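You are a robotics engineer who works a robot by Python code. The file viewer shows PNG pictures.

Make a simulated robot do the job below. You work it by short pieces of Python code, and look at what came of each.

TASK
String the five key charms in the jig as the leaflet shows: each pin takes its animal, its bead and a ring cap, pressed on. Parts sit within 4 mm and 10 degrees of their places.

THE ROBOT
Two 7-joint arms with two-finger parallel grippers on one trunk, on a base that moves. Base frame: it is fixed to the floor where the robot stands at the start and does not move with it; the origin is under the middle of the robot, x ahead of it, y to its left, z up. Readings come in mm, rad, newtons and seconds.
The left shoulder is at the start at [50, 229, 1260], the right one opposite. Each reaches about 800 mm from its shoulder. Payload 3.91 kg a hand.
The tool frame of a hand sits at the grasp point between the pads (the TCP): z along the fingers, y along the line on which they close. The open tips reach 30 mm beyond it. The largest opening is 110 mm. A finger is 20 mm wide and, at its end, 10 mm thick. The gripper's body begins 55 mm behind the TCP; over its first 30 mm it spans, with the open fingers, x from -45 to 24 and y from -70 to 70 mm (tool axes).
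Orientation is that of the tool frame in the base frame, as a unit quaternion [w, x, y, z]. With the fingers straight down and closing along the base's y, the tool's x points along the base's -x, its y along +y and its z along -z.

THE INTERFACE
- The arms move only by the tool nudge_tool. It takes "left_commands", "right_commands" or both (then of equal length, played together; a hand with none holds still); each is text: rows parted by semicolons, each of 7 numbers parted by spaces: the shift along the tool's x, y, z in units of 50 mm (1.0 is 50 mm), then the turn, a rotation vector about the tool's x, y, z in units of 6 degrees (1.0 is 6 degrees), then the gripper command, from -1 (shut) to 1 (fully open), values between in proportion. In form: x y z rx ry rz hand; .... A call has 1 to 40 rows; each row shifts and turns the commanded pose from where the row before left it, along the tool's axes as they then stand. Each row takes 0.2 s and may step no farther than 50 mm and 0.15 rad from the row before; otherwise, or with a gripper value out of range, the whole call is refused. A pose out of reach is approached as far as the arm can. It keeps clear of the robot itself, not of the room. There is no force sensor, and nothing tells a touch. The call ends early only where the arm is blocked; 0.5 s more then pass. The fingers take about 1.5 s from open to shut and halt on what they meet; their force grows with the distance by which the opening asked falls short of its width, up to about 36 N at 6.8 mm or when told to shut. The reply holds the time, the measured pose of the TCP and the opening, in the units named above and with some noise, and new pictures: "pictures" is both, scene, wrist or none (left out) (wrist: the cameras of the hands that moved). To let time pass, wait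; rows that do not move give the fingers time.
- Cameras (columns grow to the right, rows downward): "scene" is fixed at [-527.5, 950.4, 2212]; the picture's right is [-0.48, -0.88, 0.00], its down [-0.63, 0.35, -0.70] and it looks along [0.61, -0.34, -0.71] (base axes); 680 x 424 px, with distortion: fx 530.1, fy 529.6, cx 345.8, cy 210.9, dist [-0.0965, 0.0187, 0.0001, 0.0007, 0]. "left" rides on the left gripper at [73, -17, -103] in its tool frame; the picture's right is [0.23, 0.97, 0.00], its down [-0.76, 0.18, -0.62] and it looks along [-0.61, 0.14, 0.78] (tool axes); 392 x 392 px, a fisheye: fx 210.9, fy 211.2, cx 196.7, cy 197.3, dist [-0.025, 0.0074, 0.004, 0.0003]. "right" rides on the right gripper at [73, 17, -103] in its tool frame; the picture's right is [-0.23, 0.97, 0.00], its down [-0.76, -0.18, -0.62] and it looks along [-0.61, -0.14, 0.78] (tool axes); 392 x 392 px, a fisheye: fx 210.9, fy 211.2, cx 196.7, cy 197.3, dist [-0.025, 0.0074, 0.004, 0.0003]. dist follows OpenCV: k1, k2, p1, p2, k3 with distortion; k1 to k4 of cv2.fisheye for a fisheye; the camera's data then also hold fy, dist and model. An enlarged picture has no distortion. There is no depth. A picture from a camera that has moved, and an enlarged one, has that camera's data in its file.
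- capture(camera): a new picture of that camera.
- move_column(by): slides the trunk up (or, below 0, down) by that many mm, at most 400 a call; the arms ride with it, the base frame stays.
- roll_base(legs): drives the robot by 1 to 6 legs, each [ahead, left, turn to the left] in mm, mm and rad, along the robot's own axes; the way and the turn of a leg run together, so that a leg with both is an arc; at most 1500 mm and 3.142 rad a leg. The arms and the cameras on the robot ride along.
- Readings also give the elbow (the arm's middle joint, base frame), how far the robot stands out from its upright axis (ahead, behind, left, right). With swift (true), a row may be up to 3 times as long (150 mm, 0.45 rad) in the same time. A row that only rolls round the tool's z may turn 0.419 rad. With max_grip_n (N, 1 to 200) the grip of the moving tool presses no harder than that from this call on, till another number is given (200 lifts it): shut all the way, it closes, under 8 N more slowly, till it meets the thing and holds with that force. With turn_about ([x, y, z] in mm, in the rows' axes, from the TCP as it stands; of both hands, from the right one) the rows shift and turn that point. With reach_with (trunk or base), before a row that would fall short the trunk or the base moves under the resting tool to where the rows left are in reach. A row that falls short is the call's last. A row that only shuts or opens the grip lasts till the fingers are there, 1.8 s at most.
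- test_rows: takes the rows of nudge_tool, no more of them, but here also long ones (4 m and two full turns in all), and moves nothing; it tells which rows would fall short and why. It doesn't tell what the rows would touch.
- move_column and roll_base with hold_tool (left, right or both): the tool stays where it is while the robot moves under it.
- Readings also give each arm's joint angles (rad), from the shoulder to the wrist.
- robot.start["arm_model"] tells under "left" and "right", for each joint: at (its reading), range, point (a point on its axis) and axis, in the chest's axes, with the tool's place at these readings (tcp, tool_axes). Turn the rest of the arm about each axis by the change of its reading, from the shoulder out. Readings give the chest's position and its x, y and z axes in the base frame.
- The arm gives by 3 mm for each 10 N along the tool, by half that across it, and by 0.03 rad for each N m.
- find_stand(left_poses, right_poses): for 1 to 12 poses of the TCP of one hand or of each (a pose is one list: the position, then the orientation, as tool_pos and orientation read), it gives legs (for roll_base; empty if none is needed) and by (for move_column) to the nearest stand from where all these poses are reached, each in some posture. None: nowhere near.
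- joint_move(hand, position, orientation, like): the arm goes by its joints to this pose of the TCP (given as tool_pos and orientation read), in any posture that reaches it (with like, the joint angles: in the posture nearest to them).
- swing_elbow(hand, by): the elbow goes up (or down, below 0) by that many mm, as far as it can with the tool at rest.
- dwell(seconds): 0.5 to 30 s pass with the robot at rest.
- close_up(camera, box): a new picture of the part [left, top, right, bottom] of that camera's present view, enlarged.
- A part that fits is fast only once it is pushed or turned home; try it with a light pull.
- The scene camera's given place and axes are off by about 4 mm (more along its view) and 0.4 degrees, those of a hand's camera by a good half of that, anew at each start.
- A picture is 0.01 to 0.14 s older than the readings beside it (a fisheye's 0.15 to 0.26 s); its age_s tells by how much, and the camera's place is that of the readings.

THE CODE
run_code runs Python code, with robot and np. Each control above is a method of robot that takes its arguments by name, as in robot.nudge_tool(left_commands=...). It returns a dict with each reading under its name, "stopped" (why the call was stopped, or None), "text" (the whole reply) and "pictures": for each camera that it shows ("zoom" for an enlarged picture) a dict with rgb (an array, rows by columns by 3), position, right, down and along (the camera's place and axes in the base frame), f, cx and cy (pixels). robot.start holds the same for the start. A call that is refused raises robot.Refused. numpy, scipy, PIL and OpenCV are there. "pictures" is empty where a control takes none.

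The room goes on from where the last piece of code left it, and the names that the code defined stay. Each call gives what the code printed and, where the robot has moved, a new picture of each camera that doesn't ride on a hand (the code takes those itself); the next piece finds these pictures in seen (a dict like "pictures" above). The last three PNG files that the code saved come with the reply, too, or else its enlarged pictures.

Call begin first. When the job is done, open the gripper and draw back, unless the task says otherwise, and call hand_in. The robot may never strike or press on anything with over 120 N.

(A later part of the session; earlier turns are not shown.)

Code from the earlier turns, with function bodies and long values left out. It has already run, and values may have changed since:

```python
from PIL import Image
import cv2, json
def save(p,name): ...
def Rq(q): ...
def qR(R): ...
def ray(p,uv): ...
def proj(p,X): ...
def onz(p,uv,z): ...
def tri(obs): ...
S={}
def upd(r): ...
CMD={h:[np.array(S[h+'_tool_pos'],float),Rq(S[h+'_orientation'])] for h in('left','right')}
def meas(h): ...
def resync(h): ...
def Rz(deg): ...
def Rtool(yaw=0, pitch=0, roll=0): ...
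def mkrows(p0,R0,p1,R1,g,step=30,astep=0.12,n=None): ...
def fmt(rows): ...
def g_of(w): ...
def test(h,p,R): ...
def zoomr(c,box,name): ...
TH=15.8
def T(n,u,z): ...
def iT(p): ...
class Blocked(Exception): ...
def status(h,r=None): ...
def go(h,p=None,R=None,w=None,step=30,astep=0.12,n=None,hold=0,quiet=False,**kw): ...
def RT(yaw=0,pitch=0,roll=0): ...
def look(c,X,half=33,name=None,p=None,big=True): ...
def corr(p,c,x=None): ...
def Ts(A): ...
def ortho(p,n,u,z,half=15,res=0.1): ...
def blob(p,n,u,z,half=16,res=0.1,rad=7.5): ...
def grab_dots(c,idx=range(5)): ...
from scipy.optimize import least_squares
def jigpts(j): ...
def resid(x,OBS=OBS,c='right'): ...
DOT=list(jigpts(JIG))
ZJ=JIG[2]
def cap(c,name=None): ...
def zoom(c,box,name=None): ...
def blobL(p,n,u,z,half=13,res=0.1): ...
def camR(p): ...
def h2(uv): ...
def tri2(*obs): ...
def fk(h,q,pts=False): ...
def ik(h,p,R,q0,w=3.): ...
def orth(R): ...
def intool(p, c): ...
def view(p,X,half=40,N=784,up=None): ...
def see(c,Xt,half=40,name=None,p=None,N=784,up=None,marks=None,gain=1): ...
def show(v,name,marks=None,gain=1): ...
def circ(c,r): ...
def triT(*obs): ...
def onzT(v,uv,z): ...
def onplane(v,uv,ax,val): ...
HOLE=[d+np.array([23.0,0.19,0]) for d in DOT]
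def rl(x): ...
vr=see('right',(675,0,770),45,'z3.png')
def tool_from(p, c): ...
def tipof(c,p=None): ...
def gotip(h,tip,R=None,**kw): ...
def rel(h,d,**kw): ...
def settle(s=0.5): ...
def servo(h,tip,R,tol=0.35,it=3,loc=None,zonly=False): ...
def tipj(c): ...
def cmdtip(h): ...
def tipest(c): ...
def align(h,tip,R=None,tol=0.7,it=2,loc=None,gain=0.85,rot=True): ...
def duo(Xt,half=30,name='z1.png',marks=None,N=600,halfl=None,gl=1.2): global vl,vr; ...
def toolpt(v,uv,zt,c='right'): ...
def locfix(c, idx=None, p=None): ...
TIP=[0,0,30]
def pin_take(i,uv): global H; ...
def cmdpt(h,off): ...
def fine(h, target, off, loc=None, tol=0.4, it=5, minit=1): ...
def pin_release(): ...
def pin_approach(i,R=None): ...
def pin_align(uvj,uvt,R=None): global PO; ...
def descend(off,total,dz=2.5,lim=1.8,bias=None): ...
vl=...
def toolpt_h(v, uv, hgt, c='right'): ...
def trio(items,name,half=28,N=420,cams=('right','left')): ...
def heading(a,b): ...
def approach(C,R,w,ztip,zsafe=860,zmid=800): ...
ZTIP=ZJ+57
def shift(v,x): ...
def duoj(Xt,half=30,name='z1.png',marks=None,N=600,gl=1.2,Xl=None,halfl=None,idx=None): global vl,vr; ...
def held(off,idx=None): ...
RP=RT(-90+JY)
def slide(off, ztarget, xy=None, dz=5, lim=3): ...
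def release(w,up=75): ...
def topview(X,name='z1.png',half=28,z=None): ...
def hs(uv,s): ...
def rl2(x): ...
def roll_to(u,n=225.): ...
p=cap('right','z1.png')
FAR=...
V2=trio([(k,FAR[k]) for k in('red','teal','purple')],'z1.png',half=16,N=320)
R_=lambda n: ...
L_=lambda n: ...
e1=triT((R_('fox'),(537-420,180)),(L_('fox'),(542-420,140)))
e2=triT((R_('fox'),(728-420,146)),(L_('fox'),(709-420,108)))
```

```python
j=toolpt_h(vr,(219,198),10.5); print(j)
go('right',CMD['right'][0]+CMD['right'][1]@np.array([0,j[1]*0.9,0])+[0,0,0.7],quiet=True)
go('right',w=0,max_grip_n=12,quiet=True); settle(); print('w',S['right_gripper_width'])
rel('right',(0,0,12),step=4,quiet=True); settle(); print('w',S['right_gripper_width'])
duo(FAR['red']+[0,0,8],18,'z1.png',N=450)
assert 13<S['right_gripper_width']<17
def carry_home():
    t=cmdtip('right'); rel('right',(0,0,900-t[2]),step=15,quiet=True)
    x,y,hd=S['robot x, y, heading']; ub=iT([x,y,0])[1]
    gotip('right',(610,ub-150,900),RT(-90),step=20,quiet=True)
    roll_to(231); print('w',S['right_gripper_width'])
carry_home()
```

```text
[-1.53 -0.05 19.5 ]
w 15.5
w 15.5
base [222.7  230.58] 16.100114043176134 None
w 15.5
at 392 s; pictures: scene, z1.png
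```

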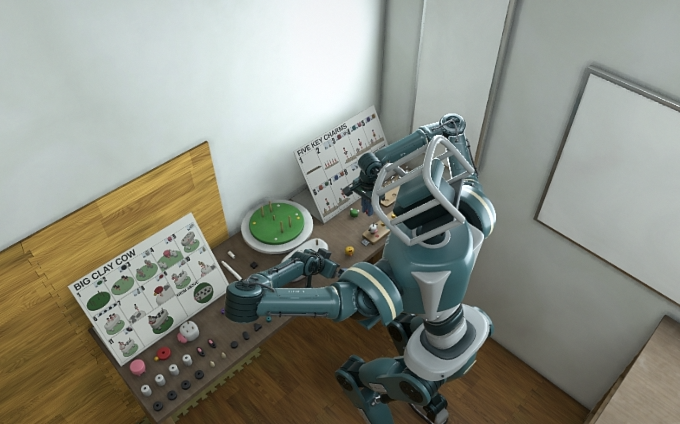

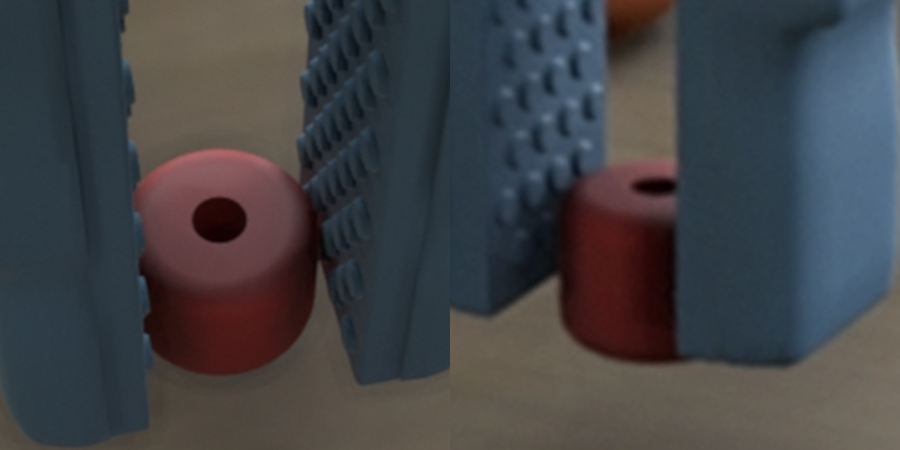

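```python
H=HOLE[0]
gotip('right',(H[0],H[1],862),RP,step=10); settle()
duoj((H[0],H[1],850),32,marks=[(H[0],H[1],ZTIP)],idx=range(5),halfl=30)
```

```text
right t=393.8 T-pos [605.07  58.05 894.3 ] err [-0.12 -1.76  2.3 ] rot [ 0.07  0.09 -0.18] w 15.5 elb [ 488. -211. 1148.] stop None
fix [-0.39 -0.27  0.29] 1
at 394 s; pictures: scene, z1.png
```

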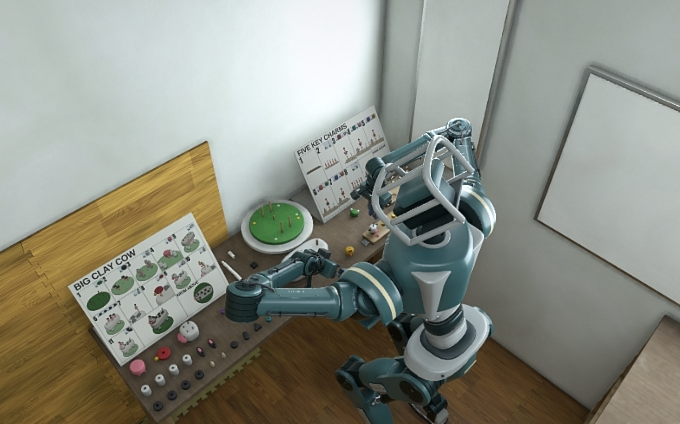

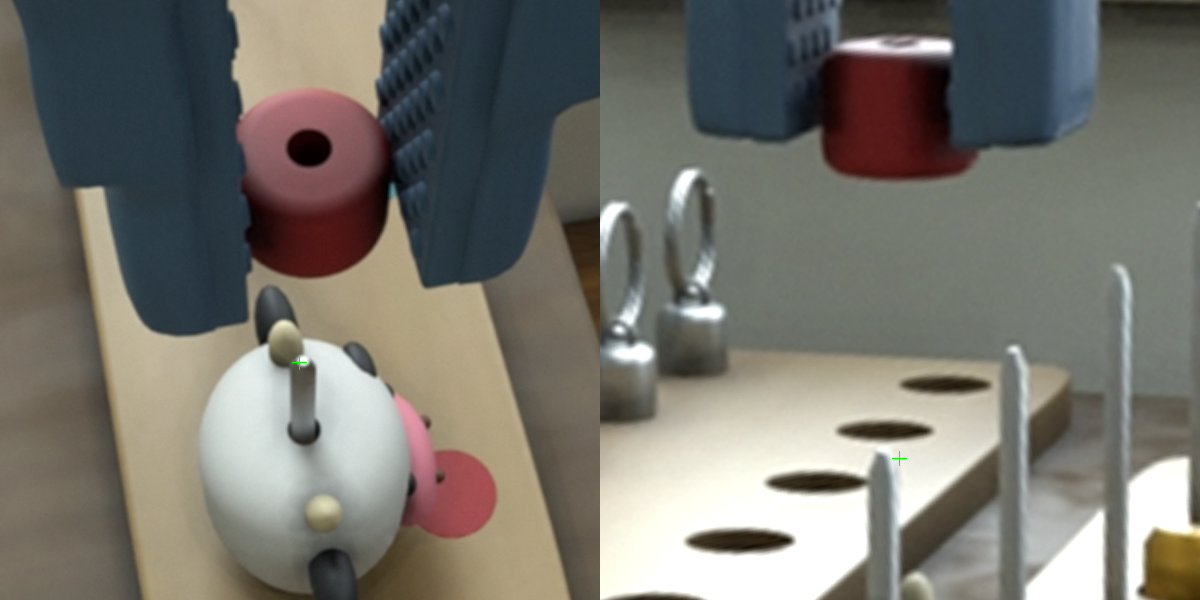

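```python
def blob2(p,n,u,z,half=13,res=0.1):
    im,k=ortho(p,n,u,z,half,res)
    lab=cv2.cvtColor(cv2.GaussianBlur(im,(0,0),1.2),cv2.COLOR_RGB2LAB).astype(np.float32)
    ang=np.radians(np.arange(0,360,4)); rr=np.arange(40,102)
    mx=(k+np.outer(np.cos(ang),rr)).astype(np.float32); my=(k+np.outer(np.sin(ang),rr)).astype(np.float32)
    pr=cv2.remap(lab,mx,my,cv2.INTER_LINEAR)
    g=np.linalg.norm((pr[:,4:]-pr[:,:-4])*[0.3,1,1],axis=2); pts=[]
    for i,a in enumerate(ang):
        j=int(np.argmax(g[i]))
        if j<3 or j>g.shape[1]-4 or g[i,j]<6: continue
        o=pr[i,min(j+8,len(rr)-1)]; c=pr[i,max(j-4,0)]
        if not(o[2]>131 and abs(o[1]-129)<9): continue      # outside must be wood
        if np.hypot(c[1]-o[1],c[2]-o[2])<12: continue
        w=g[i,j-3:j+4]; r=rr[0]+2+(np.arange(j-3,j+4)@w)/w.sum(); pts.append([r*np.cos(a),r*np.sin(a)])
    if len(pts)<30: return None
    pts=np.array(pts)*res; x=np.zeros(2)
    for fs in(1.0,0.3,0.1): x=least_squares(lambda x:np.hypot(*(pts-x).T)-7.0,x,loss='cauchy',f_scale=fs).x
    inl=np.abs(np.hypot(*(pts-x).T)-7.0)<0.22
    if inl.sum()<38: return None
    return np.array([n-x[1],u-x[0],z]),int(inl.sum())
LAST={}
def locfix(c,idx=None,p=None):
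    if p is None: p=cap(c)
    ob=[]
    for i in range(5):
        d=DOT[i]; uv=proj(p,T(*d))[0]
        if np.hypot(uv[0]-196,uv[1]-197)>175 or uv[1]>232 or uv[1]<25: continue
        z=look(c,T(*d),33,p=p); b=blob2(z,*d)
        if b is not None: ob.append((d,b[0],i,b[1]))
    o=iT(p['position'])
    def f(x):
        out=[]
        for d,b,i,m in ob:
            r=b-o; r/=np.linalg.norm(r); v=d-o-x; out+=list((v-r*(v@r))/0.15)
        return np.r_[out,x/0.6]
    s=least_squares(f,np.zeros(3)); LAST['dots']=[(i,m) for d,b,i,m in ob]
    return s.x,len(ob),p
x,n,p=locfix('right'); print(x,LAST)
old=iT(vr['position']-p['position']); vr=shift(vr,x-old)
ZTIP=833.3
PT=onzT(vr,(303,361),ZTIP); top=toolpt_h(vr,(309,148),8.9); print('tip',PT,'top',top)
PO=top+[0,0,13]
t,_=held(top)('right'); print('top now',t,'left says dx',(899-884)*0.1,'pred',(proj(vl,T(*t))[0]-proj(vl,T(*PT))[0])*0.1)
def hover(PT,PO,R,gap=3):
    t,_=held(PO)('right'); 
    if t[2]>PT[2]+11: rel('right',(0,0,PT[2]+10-t[2]),step=6,quiet=True)
    align('right',PT+[0,0,10],R,loc=held(PO),tol=0.5,it=1)
    rel('right',(0,0,gap-10),step=3,quiet=True)
    fine('right',PT+[0,0,gap],PO,it=4,minit=2); print(LAST)
hover(PT,PO,RP)
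duoj(PT,25,marks=[PT],Xl=PT+[0,0,5],halfl=16,N=450)
```

```text
[-0.42 -0.45  0.16] {'dots': [(0, 62), (2, 90)]}
tip [604.69  59.35 833.3 ] top [-2.34  0.15 21.09]
top now [603.61  56.39 874.41] left says dx 1.5 pred [  1.83 -40.89]
align 1 tip [604.71  58.98 844.42] err [ 0.02 -0.37  1.12] rot [0.08 0.06 0.31] elb [ 494. -208. 1141.]
fine 4 at [604.58  60.28 836.21] err [-0.11  0.94 -0.09] bias sd [0.43 0.54 0.13] cmd+bias err [-0.02  0.19 -0.02]
{'dots': [(0, 62), (1, 44), (2, 90)]}
fix [ 0.61  0.95 -0.74] 3
at 402 s; pictures: scene, z1.png
```

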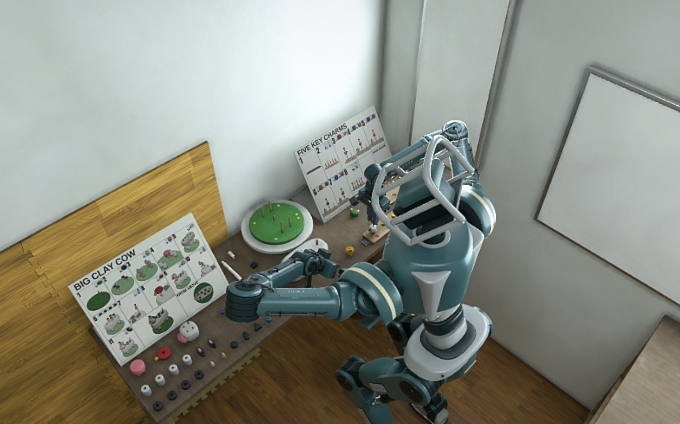

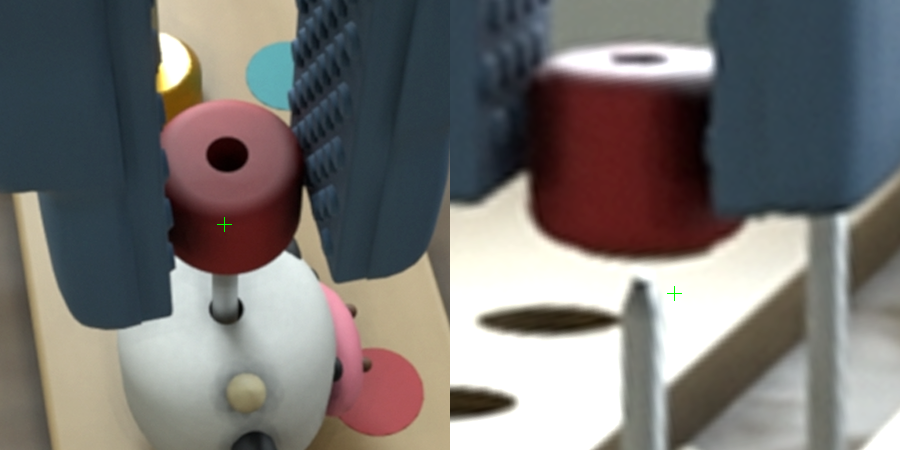

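```python
ZA=ZJ+10+26.5
ok=descend(PO,8,dz=2,lim=2.0)
duoj(PT,25,marks=[PT],Xl=PT+[0,0,0],halfl=16,N=450)
```

```text
at [604.49  60.07 833.91] lag [-0.08 -0.21 -0.29]
  at [604.62  59.01 833.53] lag [ 0.05 -1.27  1.32]
  at [604.37  59.45 831.11] lag [-0.2  -0.84  0.9 ]
  at [604.42  59.28 829.54] lag [-0.15 -1.    1.34]
fix [-0.04  0.97 -0.86] 3
at 407 s; pictures: scene, z1.png
```

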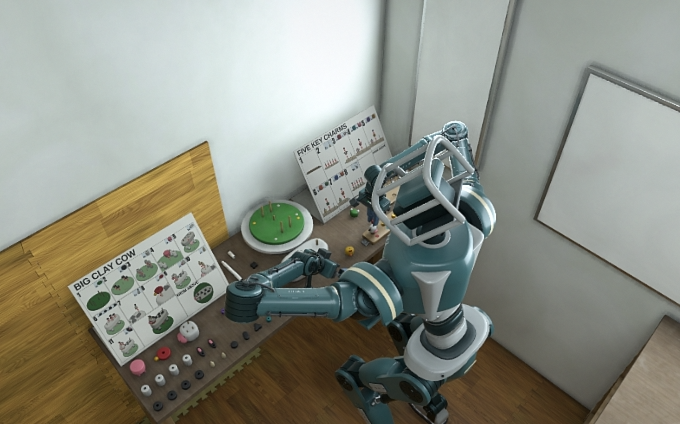

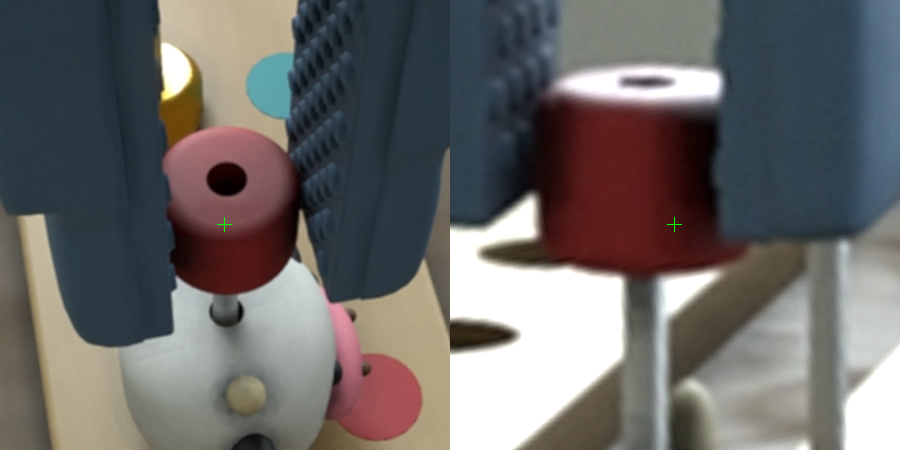

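```python
ok=slide(PO,ZA+0.3,dz=4,lim=2.5)
duoj(PT-[0,0,10],25,marks=[PT],Xl=PT-[0,0,12],halfl=22,N=450)
if ok:
    release(28,60); duoj(PT-[0,0,15],30,'z2.png',marks=[PT],Xl=PT-[0,0,22],halfl=34,N=450)
```

```text
at [604.28  59.15 823.71] lag [-0.14 -0.13 -1.83]
  at [603.65  58.52 820.49] lag [-0.77 -0.75 -1.04]
  at [604.65  59.97 816.2 ] lag [ 0.23  0.69 -1.34]
  at [603.85  60.09 812.51] lag [-0.57  0.81 -1.02]
fix [-1.23  0.13  0.52] 2
fix [-0.62 -0.65  0.76] 4
at 416 s; pictures: scene, z1.png, z2.png
```

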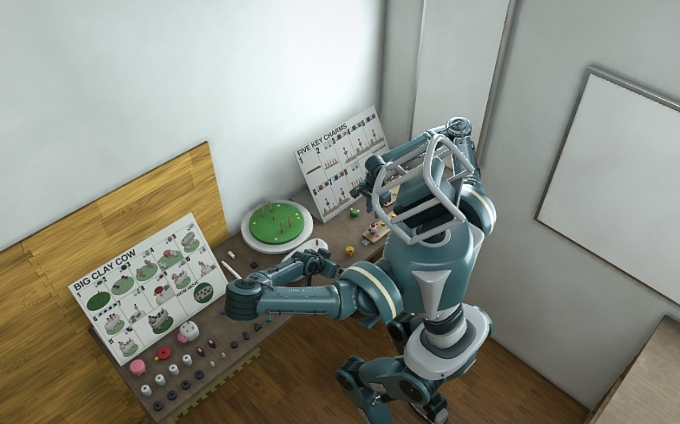

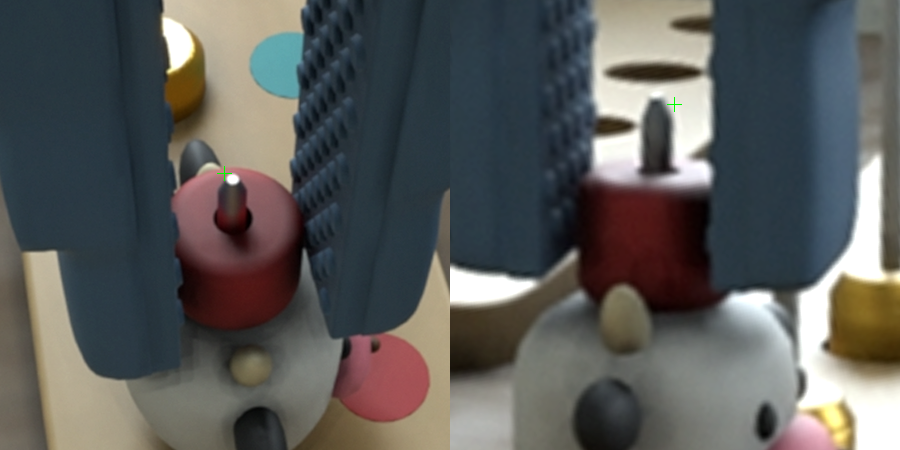

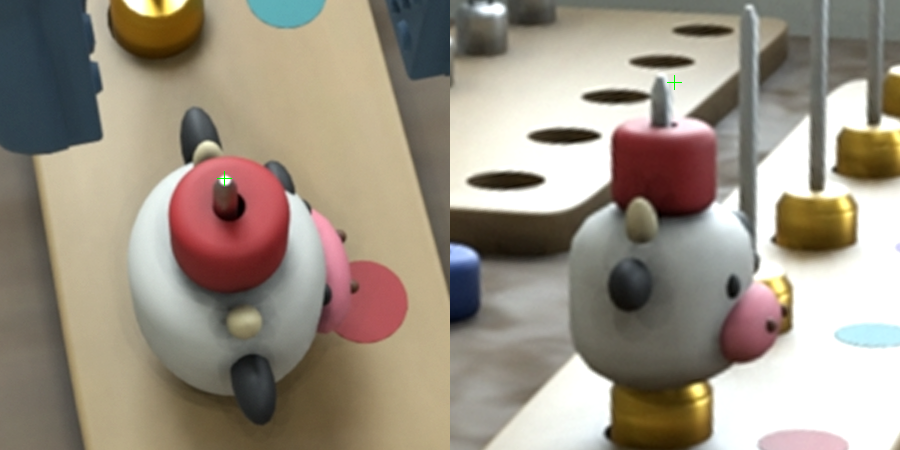

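```python
def go_out(ub,w):
    t=cmdtip('right'); rel('right',(0,0,max(0,900-t[2])),step=15,quiet=True)
    gotip('right',(610,80,900),w=w,step=20,quiet=True)
    roll_to(ub)
go_out(580,50)
test('right',T(594,455,800),RT(-180))
gotip('right',(570,460,870),RT(-180)); settle(); p=cap('right','z2.png')
V3=trio([('pig',FAR['pig']-[0,0,10])],'z1.png',half=28,N=450)
```

```text
base [226.51 584.51] 15.870930925123805 None
every row is in reach
right t=424.8 T-pos [570.46 459.85 900.1 ] err [ 0.46 -0.15  0.1 ] rot [-0.08 -0.24  0.3 ] w 50.3 elb [ 517.  181. 1183.] stop None
at 425 s; pictures: scene, z2.png, z1.png
```

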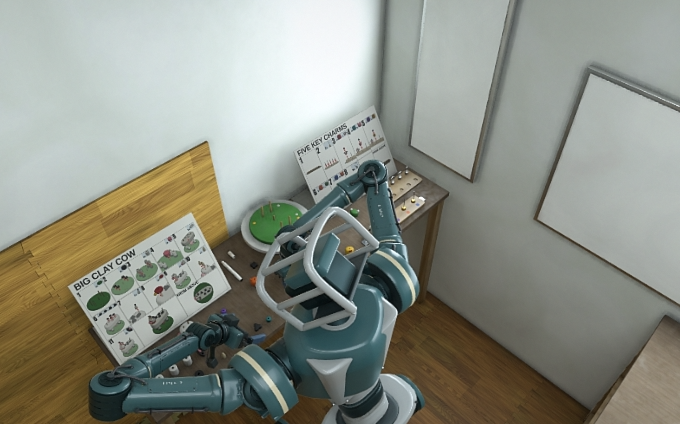

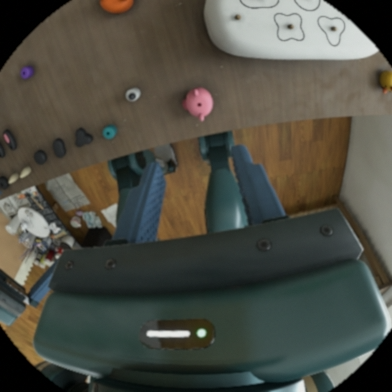

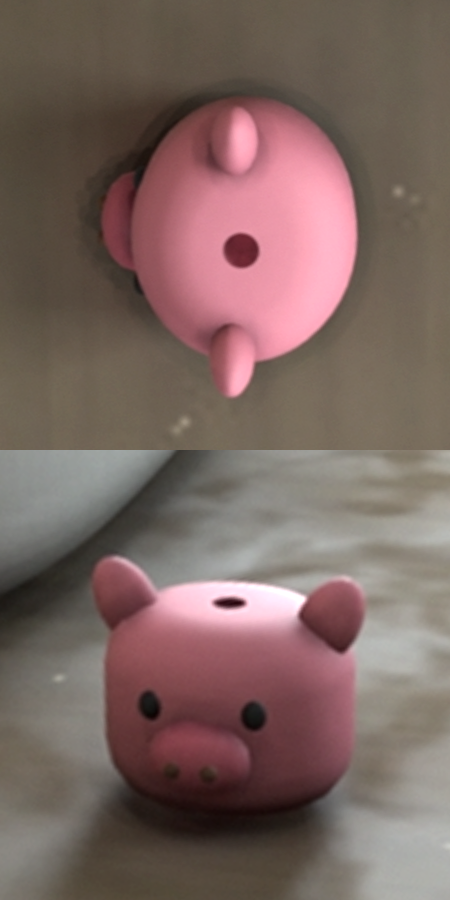

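```python
v=V3[('right','pig')]
PIG=onzT(v,(241,250),787); print(PIG,triT((v,(241,250)),(V3[('left','pig')],(229,152))))
yp=heading(onzT(v,(235,138),790),onzT(v,(232,362),790)); print(yp,'snout',onzT(v,(102,221),770)-PIG,'back',onzT(v,(357,232),778)-PIG)
def fwd(y): return -np.array([np.cos(np.radians(y)),np.sin(np.radians(y)),0])
approach(PIG+2.0*fwd(yp),RT(-90+yp),50,765.5)
duo(PIG-[0,0,10],35,'z1.png',marks=[PIG],N=450);
```

```text
[592.83 452.3  787.  ] (array([593.52, 452.46, 787.54]), [0.58, 0.58])
-90.68906242589541 snout [ -0.24  18.56 -17.  ] back [  0.36 -14.15  -9.  ]
align 1 tip [592.66 454.37 800.05] err [-0.2   0.07  0.05] rot [-0.19 -0.15  0.06] elb [ 532.  187. 1147.]
fine 1 at [592.82 454.68 765.24] err [-0.03  0.38 -0.26] bias sd [0.02 0.19 0.13] cmd+bias err [-0.02  0.19 -0.13]
at 433 s; pictures: scene, z1.png
```

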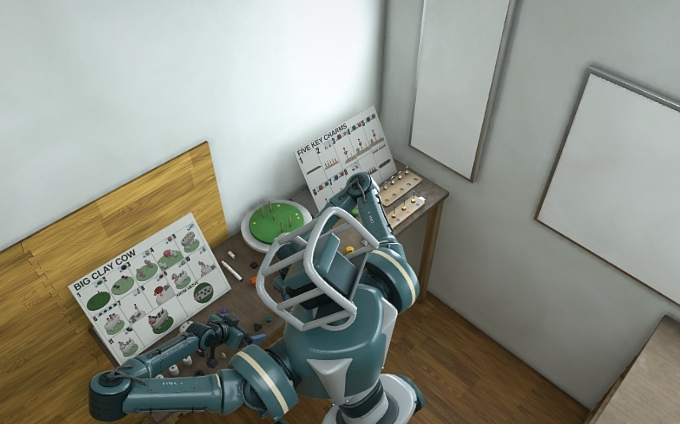

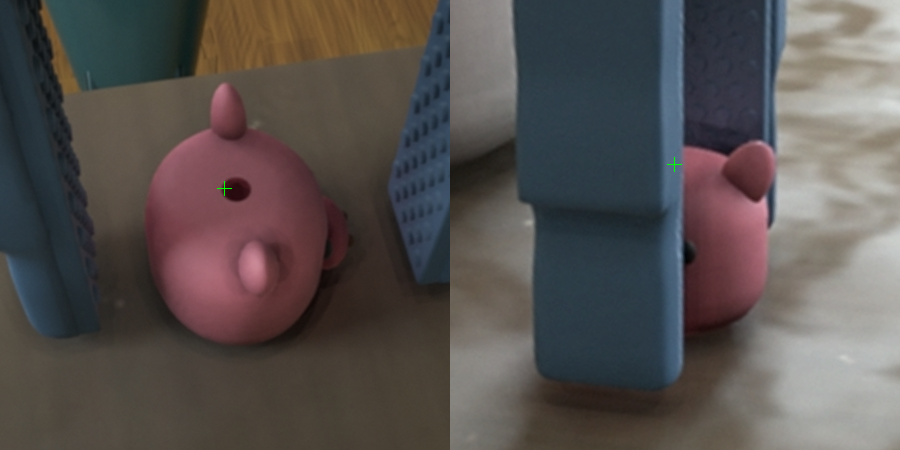

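```python
def grip_at(uv,hgt,ywant,force,wr):
    j=toolpt_h(vr,uv,hgt); print('in tool',j)
    d=np.array([j[0]*0.7 if abs(j[0])>1 else 0,(j[1]-ywant)*0.9,0])
    if np.abs(d).max()>0.4: go('right',CMD['right'][0]+CMD['right'][1]@d,quiet=True)
    go('right',w=0,max_grip_n=force,quiet=True); settle(); print('w',S['right_gripper_width'])
    assert wr[0]<S['right_gripper_width']<wr[1]
    rel('right',(0,0,12),step=4,quiet=True); settle(); print('w',S['right_gripper_width'])
grip_at((236,189),21.3,2.2,14,(28,34))
carry_home()
H=HOLE[1]
gotip('right',(H[0]-2.2,H[1],880),RP,step=15); settle()
duoj((H[0],H[1],862),48,marks=[(H[0],H[1],ZTIP)],halfl=48); print(LAST)
```

```text
in tool [0.76 2.91 8.71]
w 31.1
w 31.1
base [230.02 229.65] 16.386592940741544 None
w 31.1
right t=447.8 T-pos [603.74   1.57 910.4 ] err [ 0.27 -0.33  0.4 ] rot [-0.34  0.11  0.14] w 31.1 elb [ 452. -253. 1139.] stop None
fix [0.38 0.61 0.57] 4
{'dots': [(0, 53), (1, 90), (3, 39), (4, 82)]}
at 448 s; pictures: scene, z1.png
```

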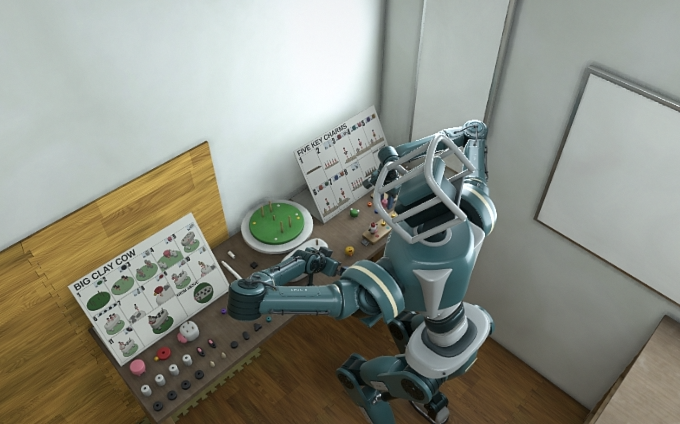

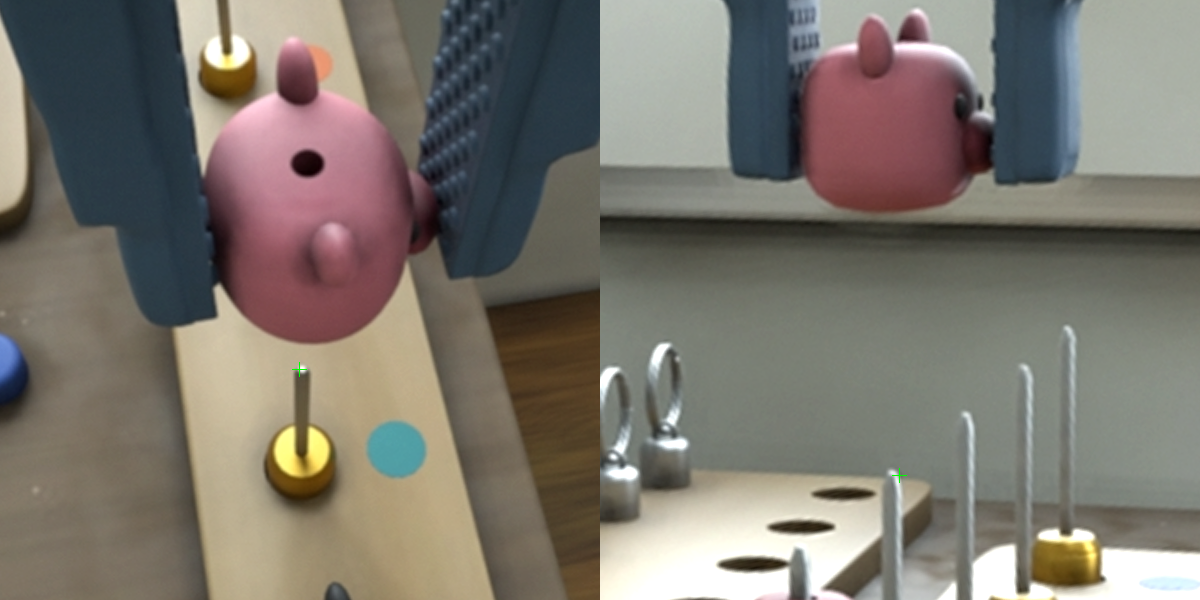

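```python
PT=onzT(vr,(303,371),ZTIP); top=toolpt_h(vr,(307,162),21.5); print('tip',PT,H,'top',top)
PO=top+[0,0,26.5]
hover(PT,PO,RP)
duoj(PT+[0,0,-10],45,marks=[PT],Xl=PT+[0,0,12],halfl=24)
```

```text
tip [605.08   2.26 833.3 ] [605.67   1.91 776.73] top [1.05 2.37 8.49]
align 1 tip [605.12   2.2  844.06] err [ 0.04 -0.06  0.76] rot [-0.16 -0.02 -0.04] elb [ 457. -253. 1131.]
fine 4 at [605.1    1.45 837.36] err [ 0.02 -0.81  1.06] bias sd [0.23 0.52 0.71] cmd+bias err [ 0.   -0.16  0.21]
{'dots': [(0, 51), (1, 90), (3, 90)]}
fix [-0.36 -0.1  -0.47] 3
at 456 s; pictures: scene, z1.png
```

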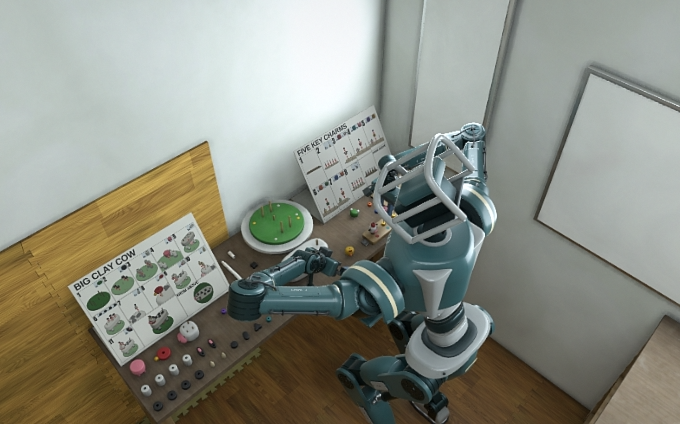

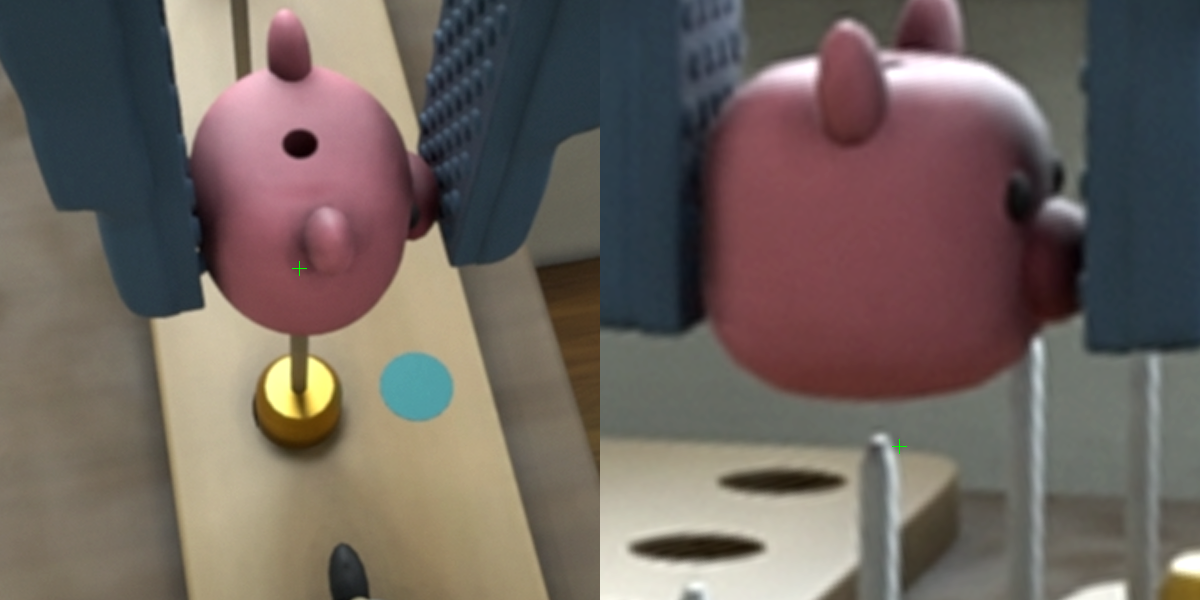

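```python
def thread(PT,PO,zend,first=10,lim=2.2):
    loc=held(PO); B=[]
    # mean bias from the last fine(): command is already centred
    b0=np.array(PT)+[0,0,3]-cmdpt('right',PO)
    z=PT[2]+3
    while z>zend+0.05:
        dz=min(2 if z>PT[2]+3-first+.1 else 5,z-zend); z-=dz
        rel('right',(0,0,-dz),step=1.5 if dz<=2 else 2,quiet=True); settle(); t,R=loc('right'); lag=t-cmdpt('right',PO)-b0
        print('  z %.1f'%t[2],'lag',lag,end=';')
        if lag[2]>lim and z>zend+2.5: print('  resisting'); return False
    print(); return True
ok=thread(PT,PO,ZJ+10-0.8)
duoj(H+[0,0,28],35,marks=[PT],N=450)
```

```text
z 834.2 lag [ 0.51 -0.44 -0.15];  z 831.5 lag [-0.32  0.27 -0.79];  z 829.7 lag [ 0.53 -0.44 -0.57];  z 827.6 lag [ 0.52 -0.37 -0.67];  z 825.8 lag [ 0.59 -0.5  -0.54];  z 821.0 lag [-0.11  0.42 -0.31];  z 816.4 lag [ 0.5  -0.79  0.14];  z 811.6 lag [ 0.29 -0.9   0.27];  z 805.4 lag [ 0.61 -0.58 -0.9 ];  z 800.8 lag [ 0.66 -0.41 -0.52];  z 795.4 lag [ 0.85 -0.02 -0.89];  z 790.6 lag [ 1.2  -0.05 -0.69];  z 786.0 lag [ 0.66 -0.54 -0.31];  z 786.0 lag [ 0.6  -0.54  0.02];
fix [-0.12  0.85 -0.11] 3
at 475 s; pictures: scene, z1.png
```

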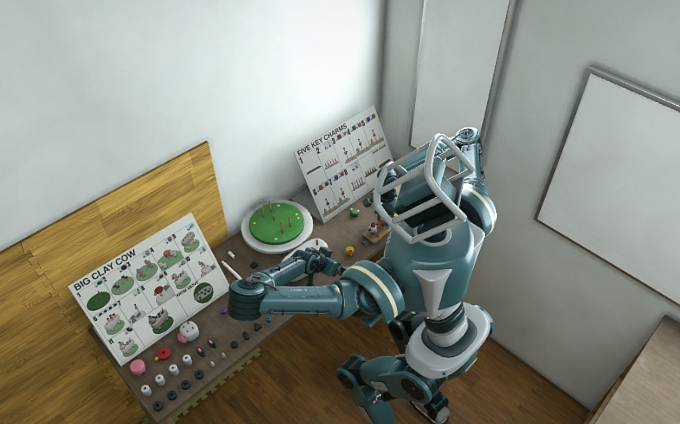

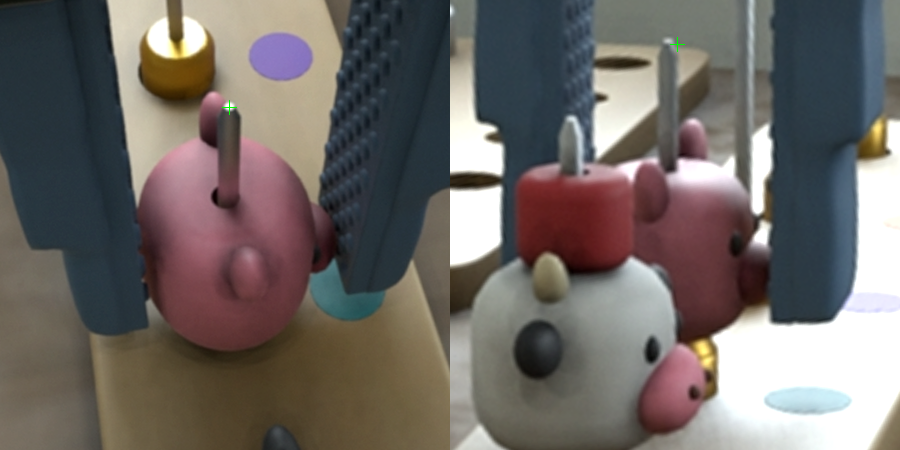

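```python
release(46,95)
gotip('right',(H[0]+65,H[1]-17,890),RT(0),quiet=True); settle()
topview(H+[0,0,36],'z2.png')
gotip('right',(610,80,900),RT(-90),quiet=True)
go_out(700,32)
gotip('right',(FAR['teal'][0],FAR['teal'][1],830),RT(-90),step=15); settle(); p=cap('right','z3.png')
duo(FAR['teal'],45,'z1.png',marks=[FAR['teal']],N=450);
```

```text
base [225.47 696.53] 16.157409822689214 None
right t=494.6 T-pos [586.54 565.15 858.7 ] err [-0.55 -2.33 -1.3 ] rot [ 0.02 -0.16  0.05] w 31.3 elb [ 524.  283. 1136.] stop None
at 495 s; pictures: scene, z2.png, z3.png, z1.png
```

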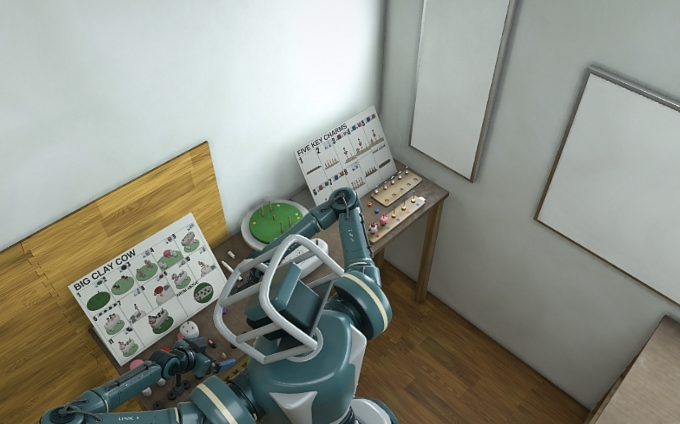

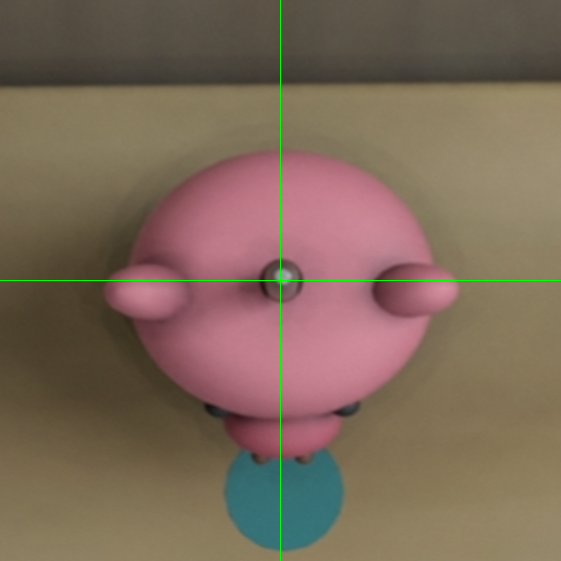

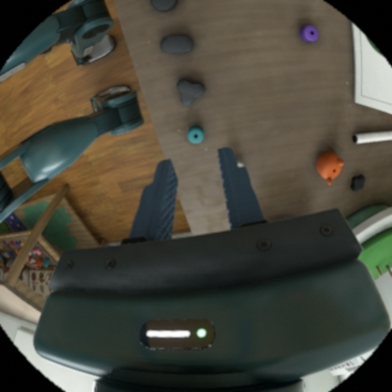

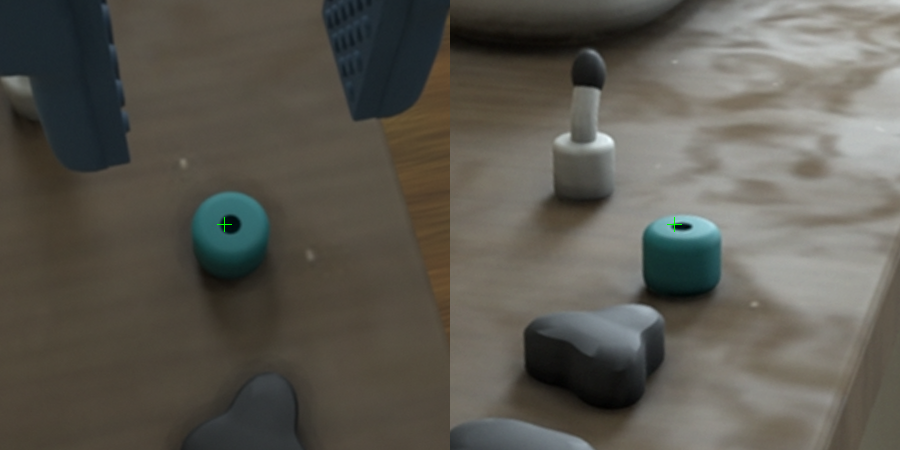

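```python
def approach(C,R,w,ztip,zsafe=860,zmid=800):
    t=cmdtip('right')
    if np.hypot(*(t[:2]-C[:2]))>8:
        if t[2]<zsafe: rel('right',(0,0,zsafe-t[2]),quiet=True)
        gotip('right',(C[0],C[1],max(zsafe,t[2])),R,w=w,quiet=True)
    gotip('right',(C[0],C[1],zmid),R,w=w,step=10,quiet=True); align('right',(C[0],C[1],zmid),R,it=1)
    rel('right',(0,0,ztip-zmid),step=5,quiet=True); fine('right',(C[0],C[1],ztip),TIP,loc=tipest,tol=0.8,it=2,minit=0)
C=onzT(vr,(231,224),773.8); print(C,triT((vr,(231,224)),(vl,(681-450,226))))
approach(C,RT(-90),32,764.3,zmid=790)
duo(C-[0,0,4],22,'z1.png',marks=[C],N=450);
```

```text
[585.66 567.02 773.8 ] (array([585.76, 567.56, 775.19]), [0.03, 0.03])
align 1 tip [585.61 566.73 791.13] err [-0.06 -0.29  1.13] rot [-0.   -0.31 -0.  ] elb [ 530.  289. 1118.]
fine 2 at [586.76 566.97 763.71] err [ 1.09 -0.05 -0.59] bias sd [0.53 0.5  0.35] cmd+bias err [ 0.36 -0.02 -0.2 ]
at 502 s; pictures: scene, z1.png
```

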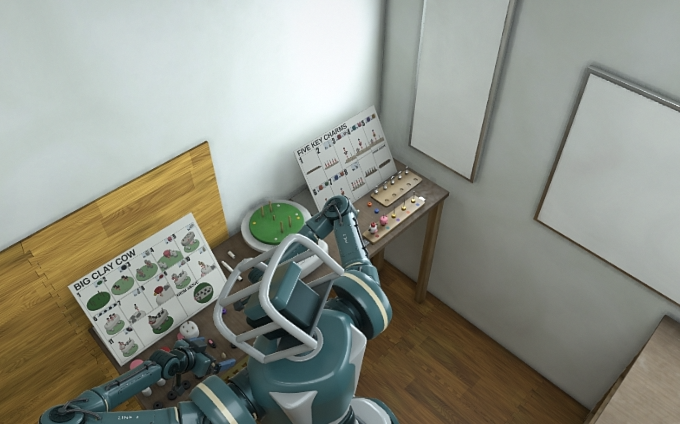

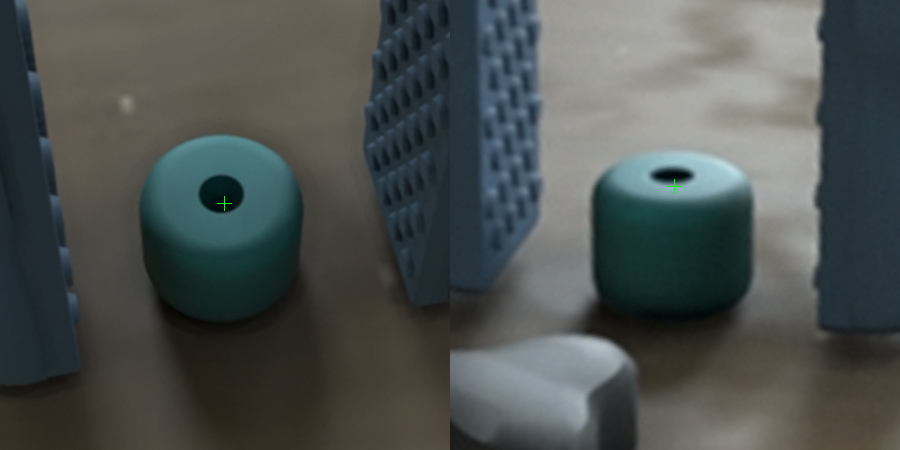

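```python
grip_at((221,193),9.5,0,12,(13,17))
carry_home()
def bead_over(i):
    global H
    H=HOLE[i]
    gotip('right',(H[0],H[1],880),RP,step=20,quiet=True); gotip('right',(H[0],H[1],862),RP,step=8,quiet=True); settle()
    duoj((H[0],H[1],850),32,marks=[(H[0],H[1],ZTIP)],halfl=30); print(LAST)
bead_over(1)
```

```text
in tool [-1.08  0.45 20.5 ]
w 15.1
w 15.1
base [224.82 247.64] 16.673071838306956 None
base [221.68 230.66] 15.870930925123805 None
w 15.3
fix [-0.14 -0.16  0.07] 3
{'dots': [(0, 51), (1, 68), (3, 90)]}
at 518 s; pictures: scene, z1.png
```

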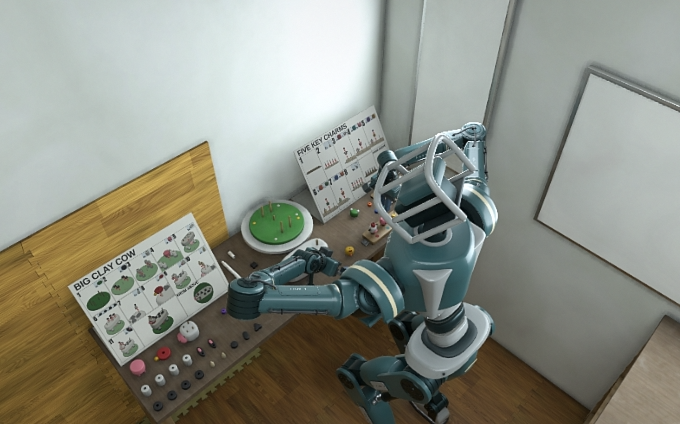

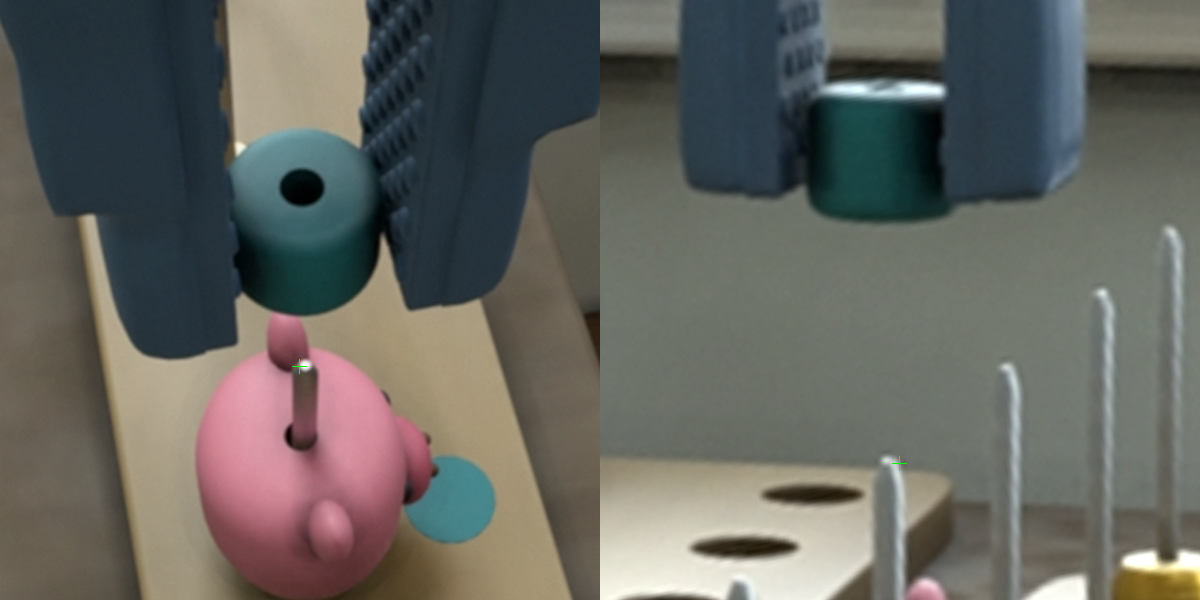

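```python
def bead_hover(uvtip,uvtop,h):
    global PT,PO
    PT=onzT(vr,uvtip,ZTIP); top=toolpt_h(vr,uvtop,h); print('tip',PT,H,'top',top); PO=top+[0,0,13]
    hover(PT,PO,RP)
    duoj(PT,25,marks=[PT],Xl=PT+[0,0,5],halfl=16,N=450)
bead_hover((305,366),(302,187),10.1)
```

```text
tip [605.03   1.96 833.3 ] [605.67   1.91 776.73] top [-0.09 -0.06 19.9 ]
align 1 tip [605.42   1.27 842.89] err [ 0.39 -0.69 -0.41] rot [-0.21  0.04  0.17] elb [ 454. -252. 1127.]
fine 2 at [604.68   1.92 836.87] err [-0.35 -0.03  0.57] bias sd [0.22 0.02 0.35] cmd+bias err [-0.12 -0.01  0.19]
{'dots': [(0, 53), (1, 70), (3, 90)]}
fix [-1.18 -0.27 -0.58] 3
at 524 s; pictures: scene, z1.png
```

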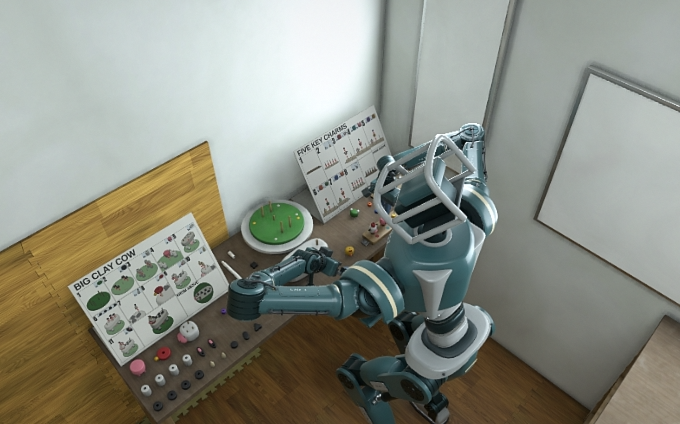

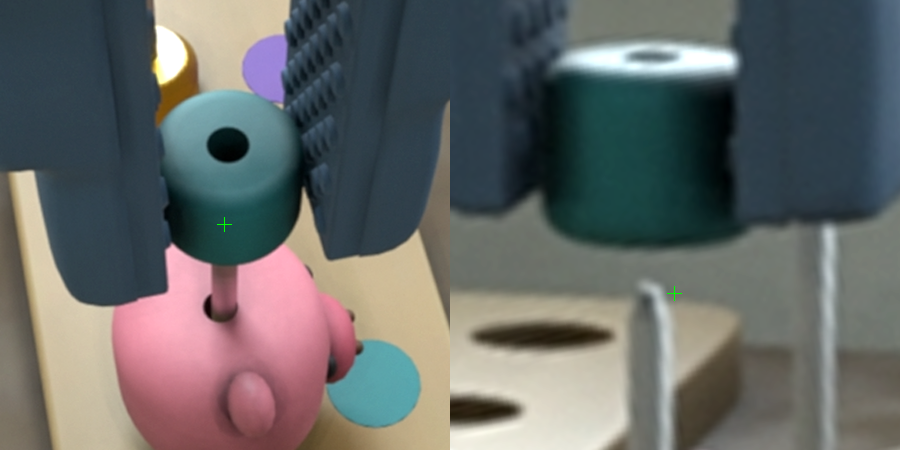

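```python
def bead_finish():
    ok=thread(PT,PO,ZA+0.5,first=8,lim=2.2)
    if not ok:
        duoj(PT,25,'z2.png',marks=[PT],Xl=PT+[0,0,0],halfl=16,N=450); raise Blocked('resisting')
    release(28,60); duoj(PT-[0,0,15],30,'z2.png',marks=[PT],Xl=PT-[0,0,15],halfl=30,N=400)
bead_finish()
gotip('right',(604+60,180-30,875),RT(0),w=46); settle()
p=cap('right'); zp=look('right',T(604.4,180.1,780),36,p=p); im,k=ortho(zp,604.4,180.1,786.6,26,0.1); Image.fromarray(im).save('z1.png'); print(iT(p['position']))
```

```text
z 835.3 lag [ 0.36 -0.17  1.04];  z 833.1 lag [ 0.42 -0.17  0.83];  z 831.3 lag [ 0.39 -0.21  1.04];  z 828.9 lag [ 0.8  -0.59  0.59];  z 823.3 lag [ 1.01 -0.42  0.  ];  z 817.5 lag [ 0.88 -0.43 -0.82];  z 813.9 lag [ 0.87 -0.59  0.18];
fix [-0.6  -0.2   0.16] 5
right t=540.0 T-pos [663.3  148.51 904.7 ] err [-0.7  -1.49 -0.3 ] rot [-0.24  0.08  0.3 ] w 46.2 elb [ 554. -126. 1137.] stop None
[ 588.64  166.28 1006.05]
at 540 s; pictures: scene, z2.png, z1.png
```

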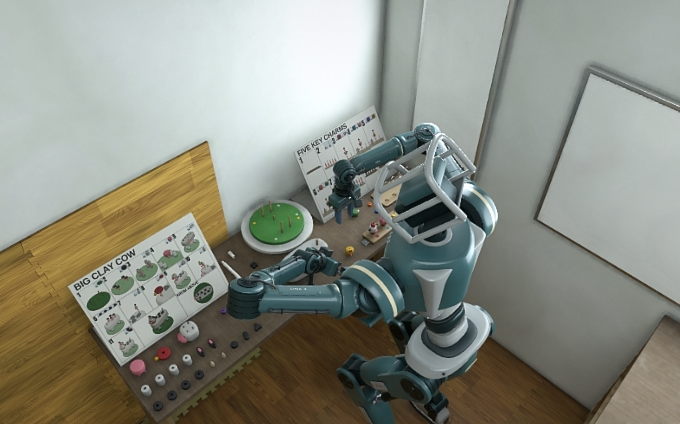

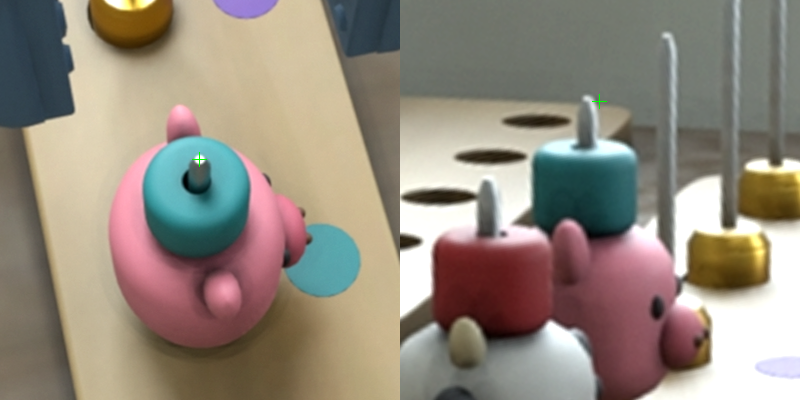

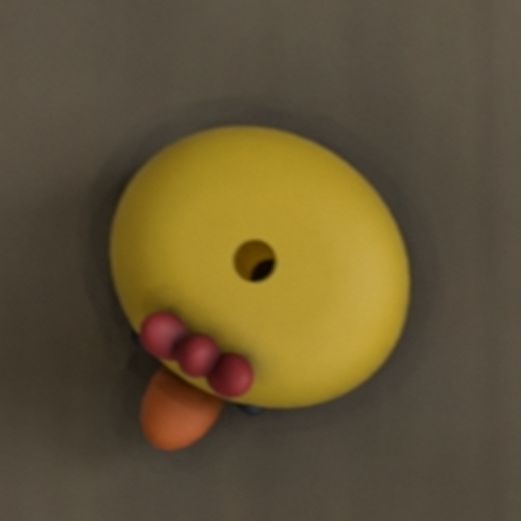

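```python
CHK=np.array([604.3,180.6,786.6]); yk=-31.7
approach(CHK,RT(yk),48,765.5)
duo(CHK-[0,0,10],35,'z1.png',marks=[CHK],N=450);
```

```text
align 0 tip [603.84 180.08 799.45] err [-0.46 -0.52 -0.55] rot [ 0.13  0.24 -0.01] elb [ 566. -104. 1118.]
fine 2 at [604.61 180.99 766.2 ] err [0.31 0.39 0.7 ] bias sd [0.28 0.23 0.57] cmd+bias err [0.1  0.13 0.23]
at 549 s; pictures: scene, z1.png
```

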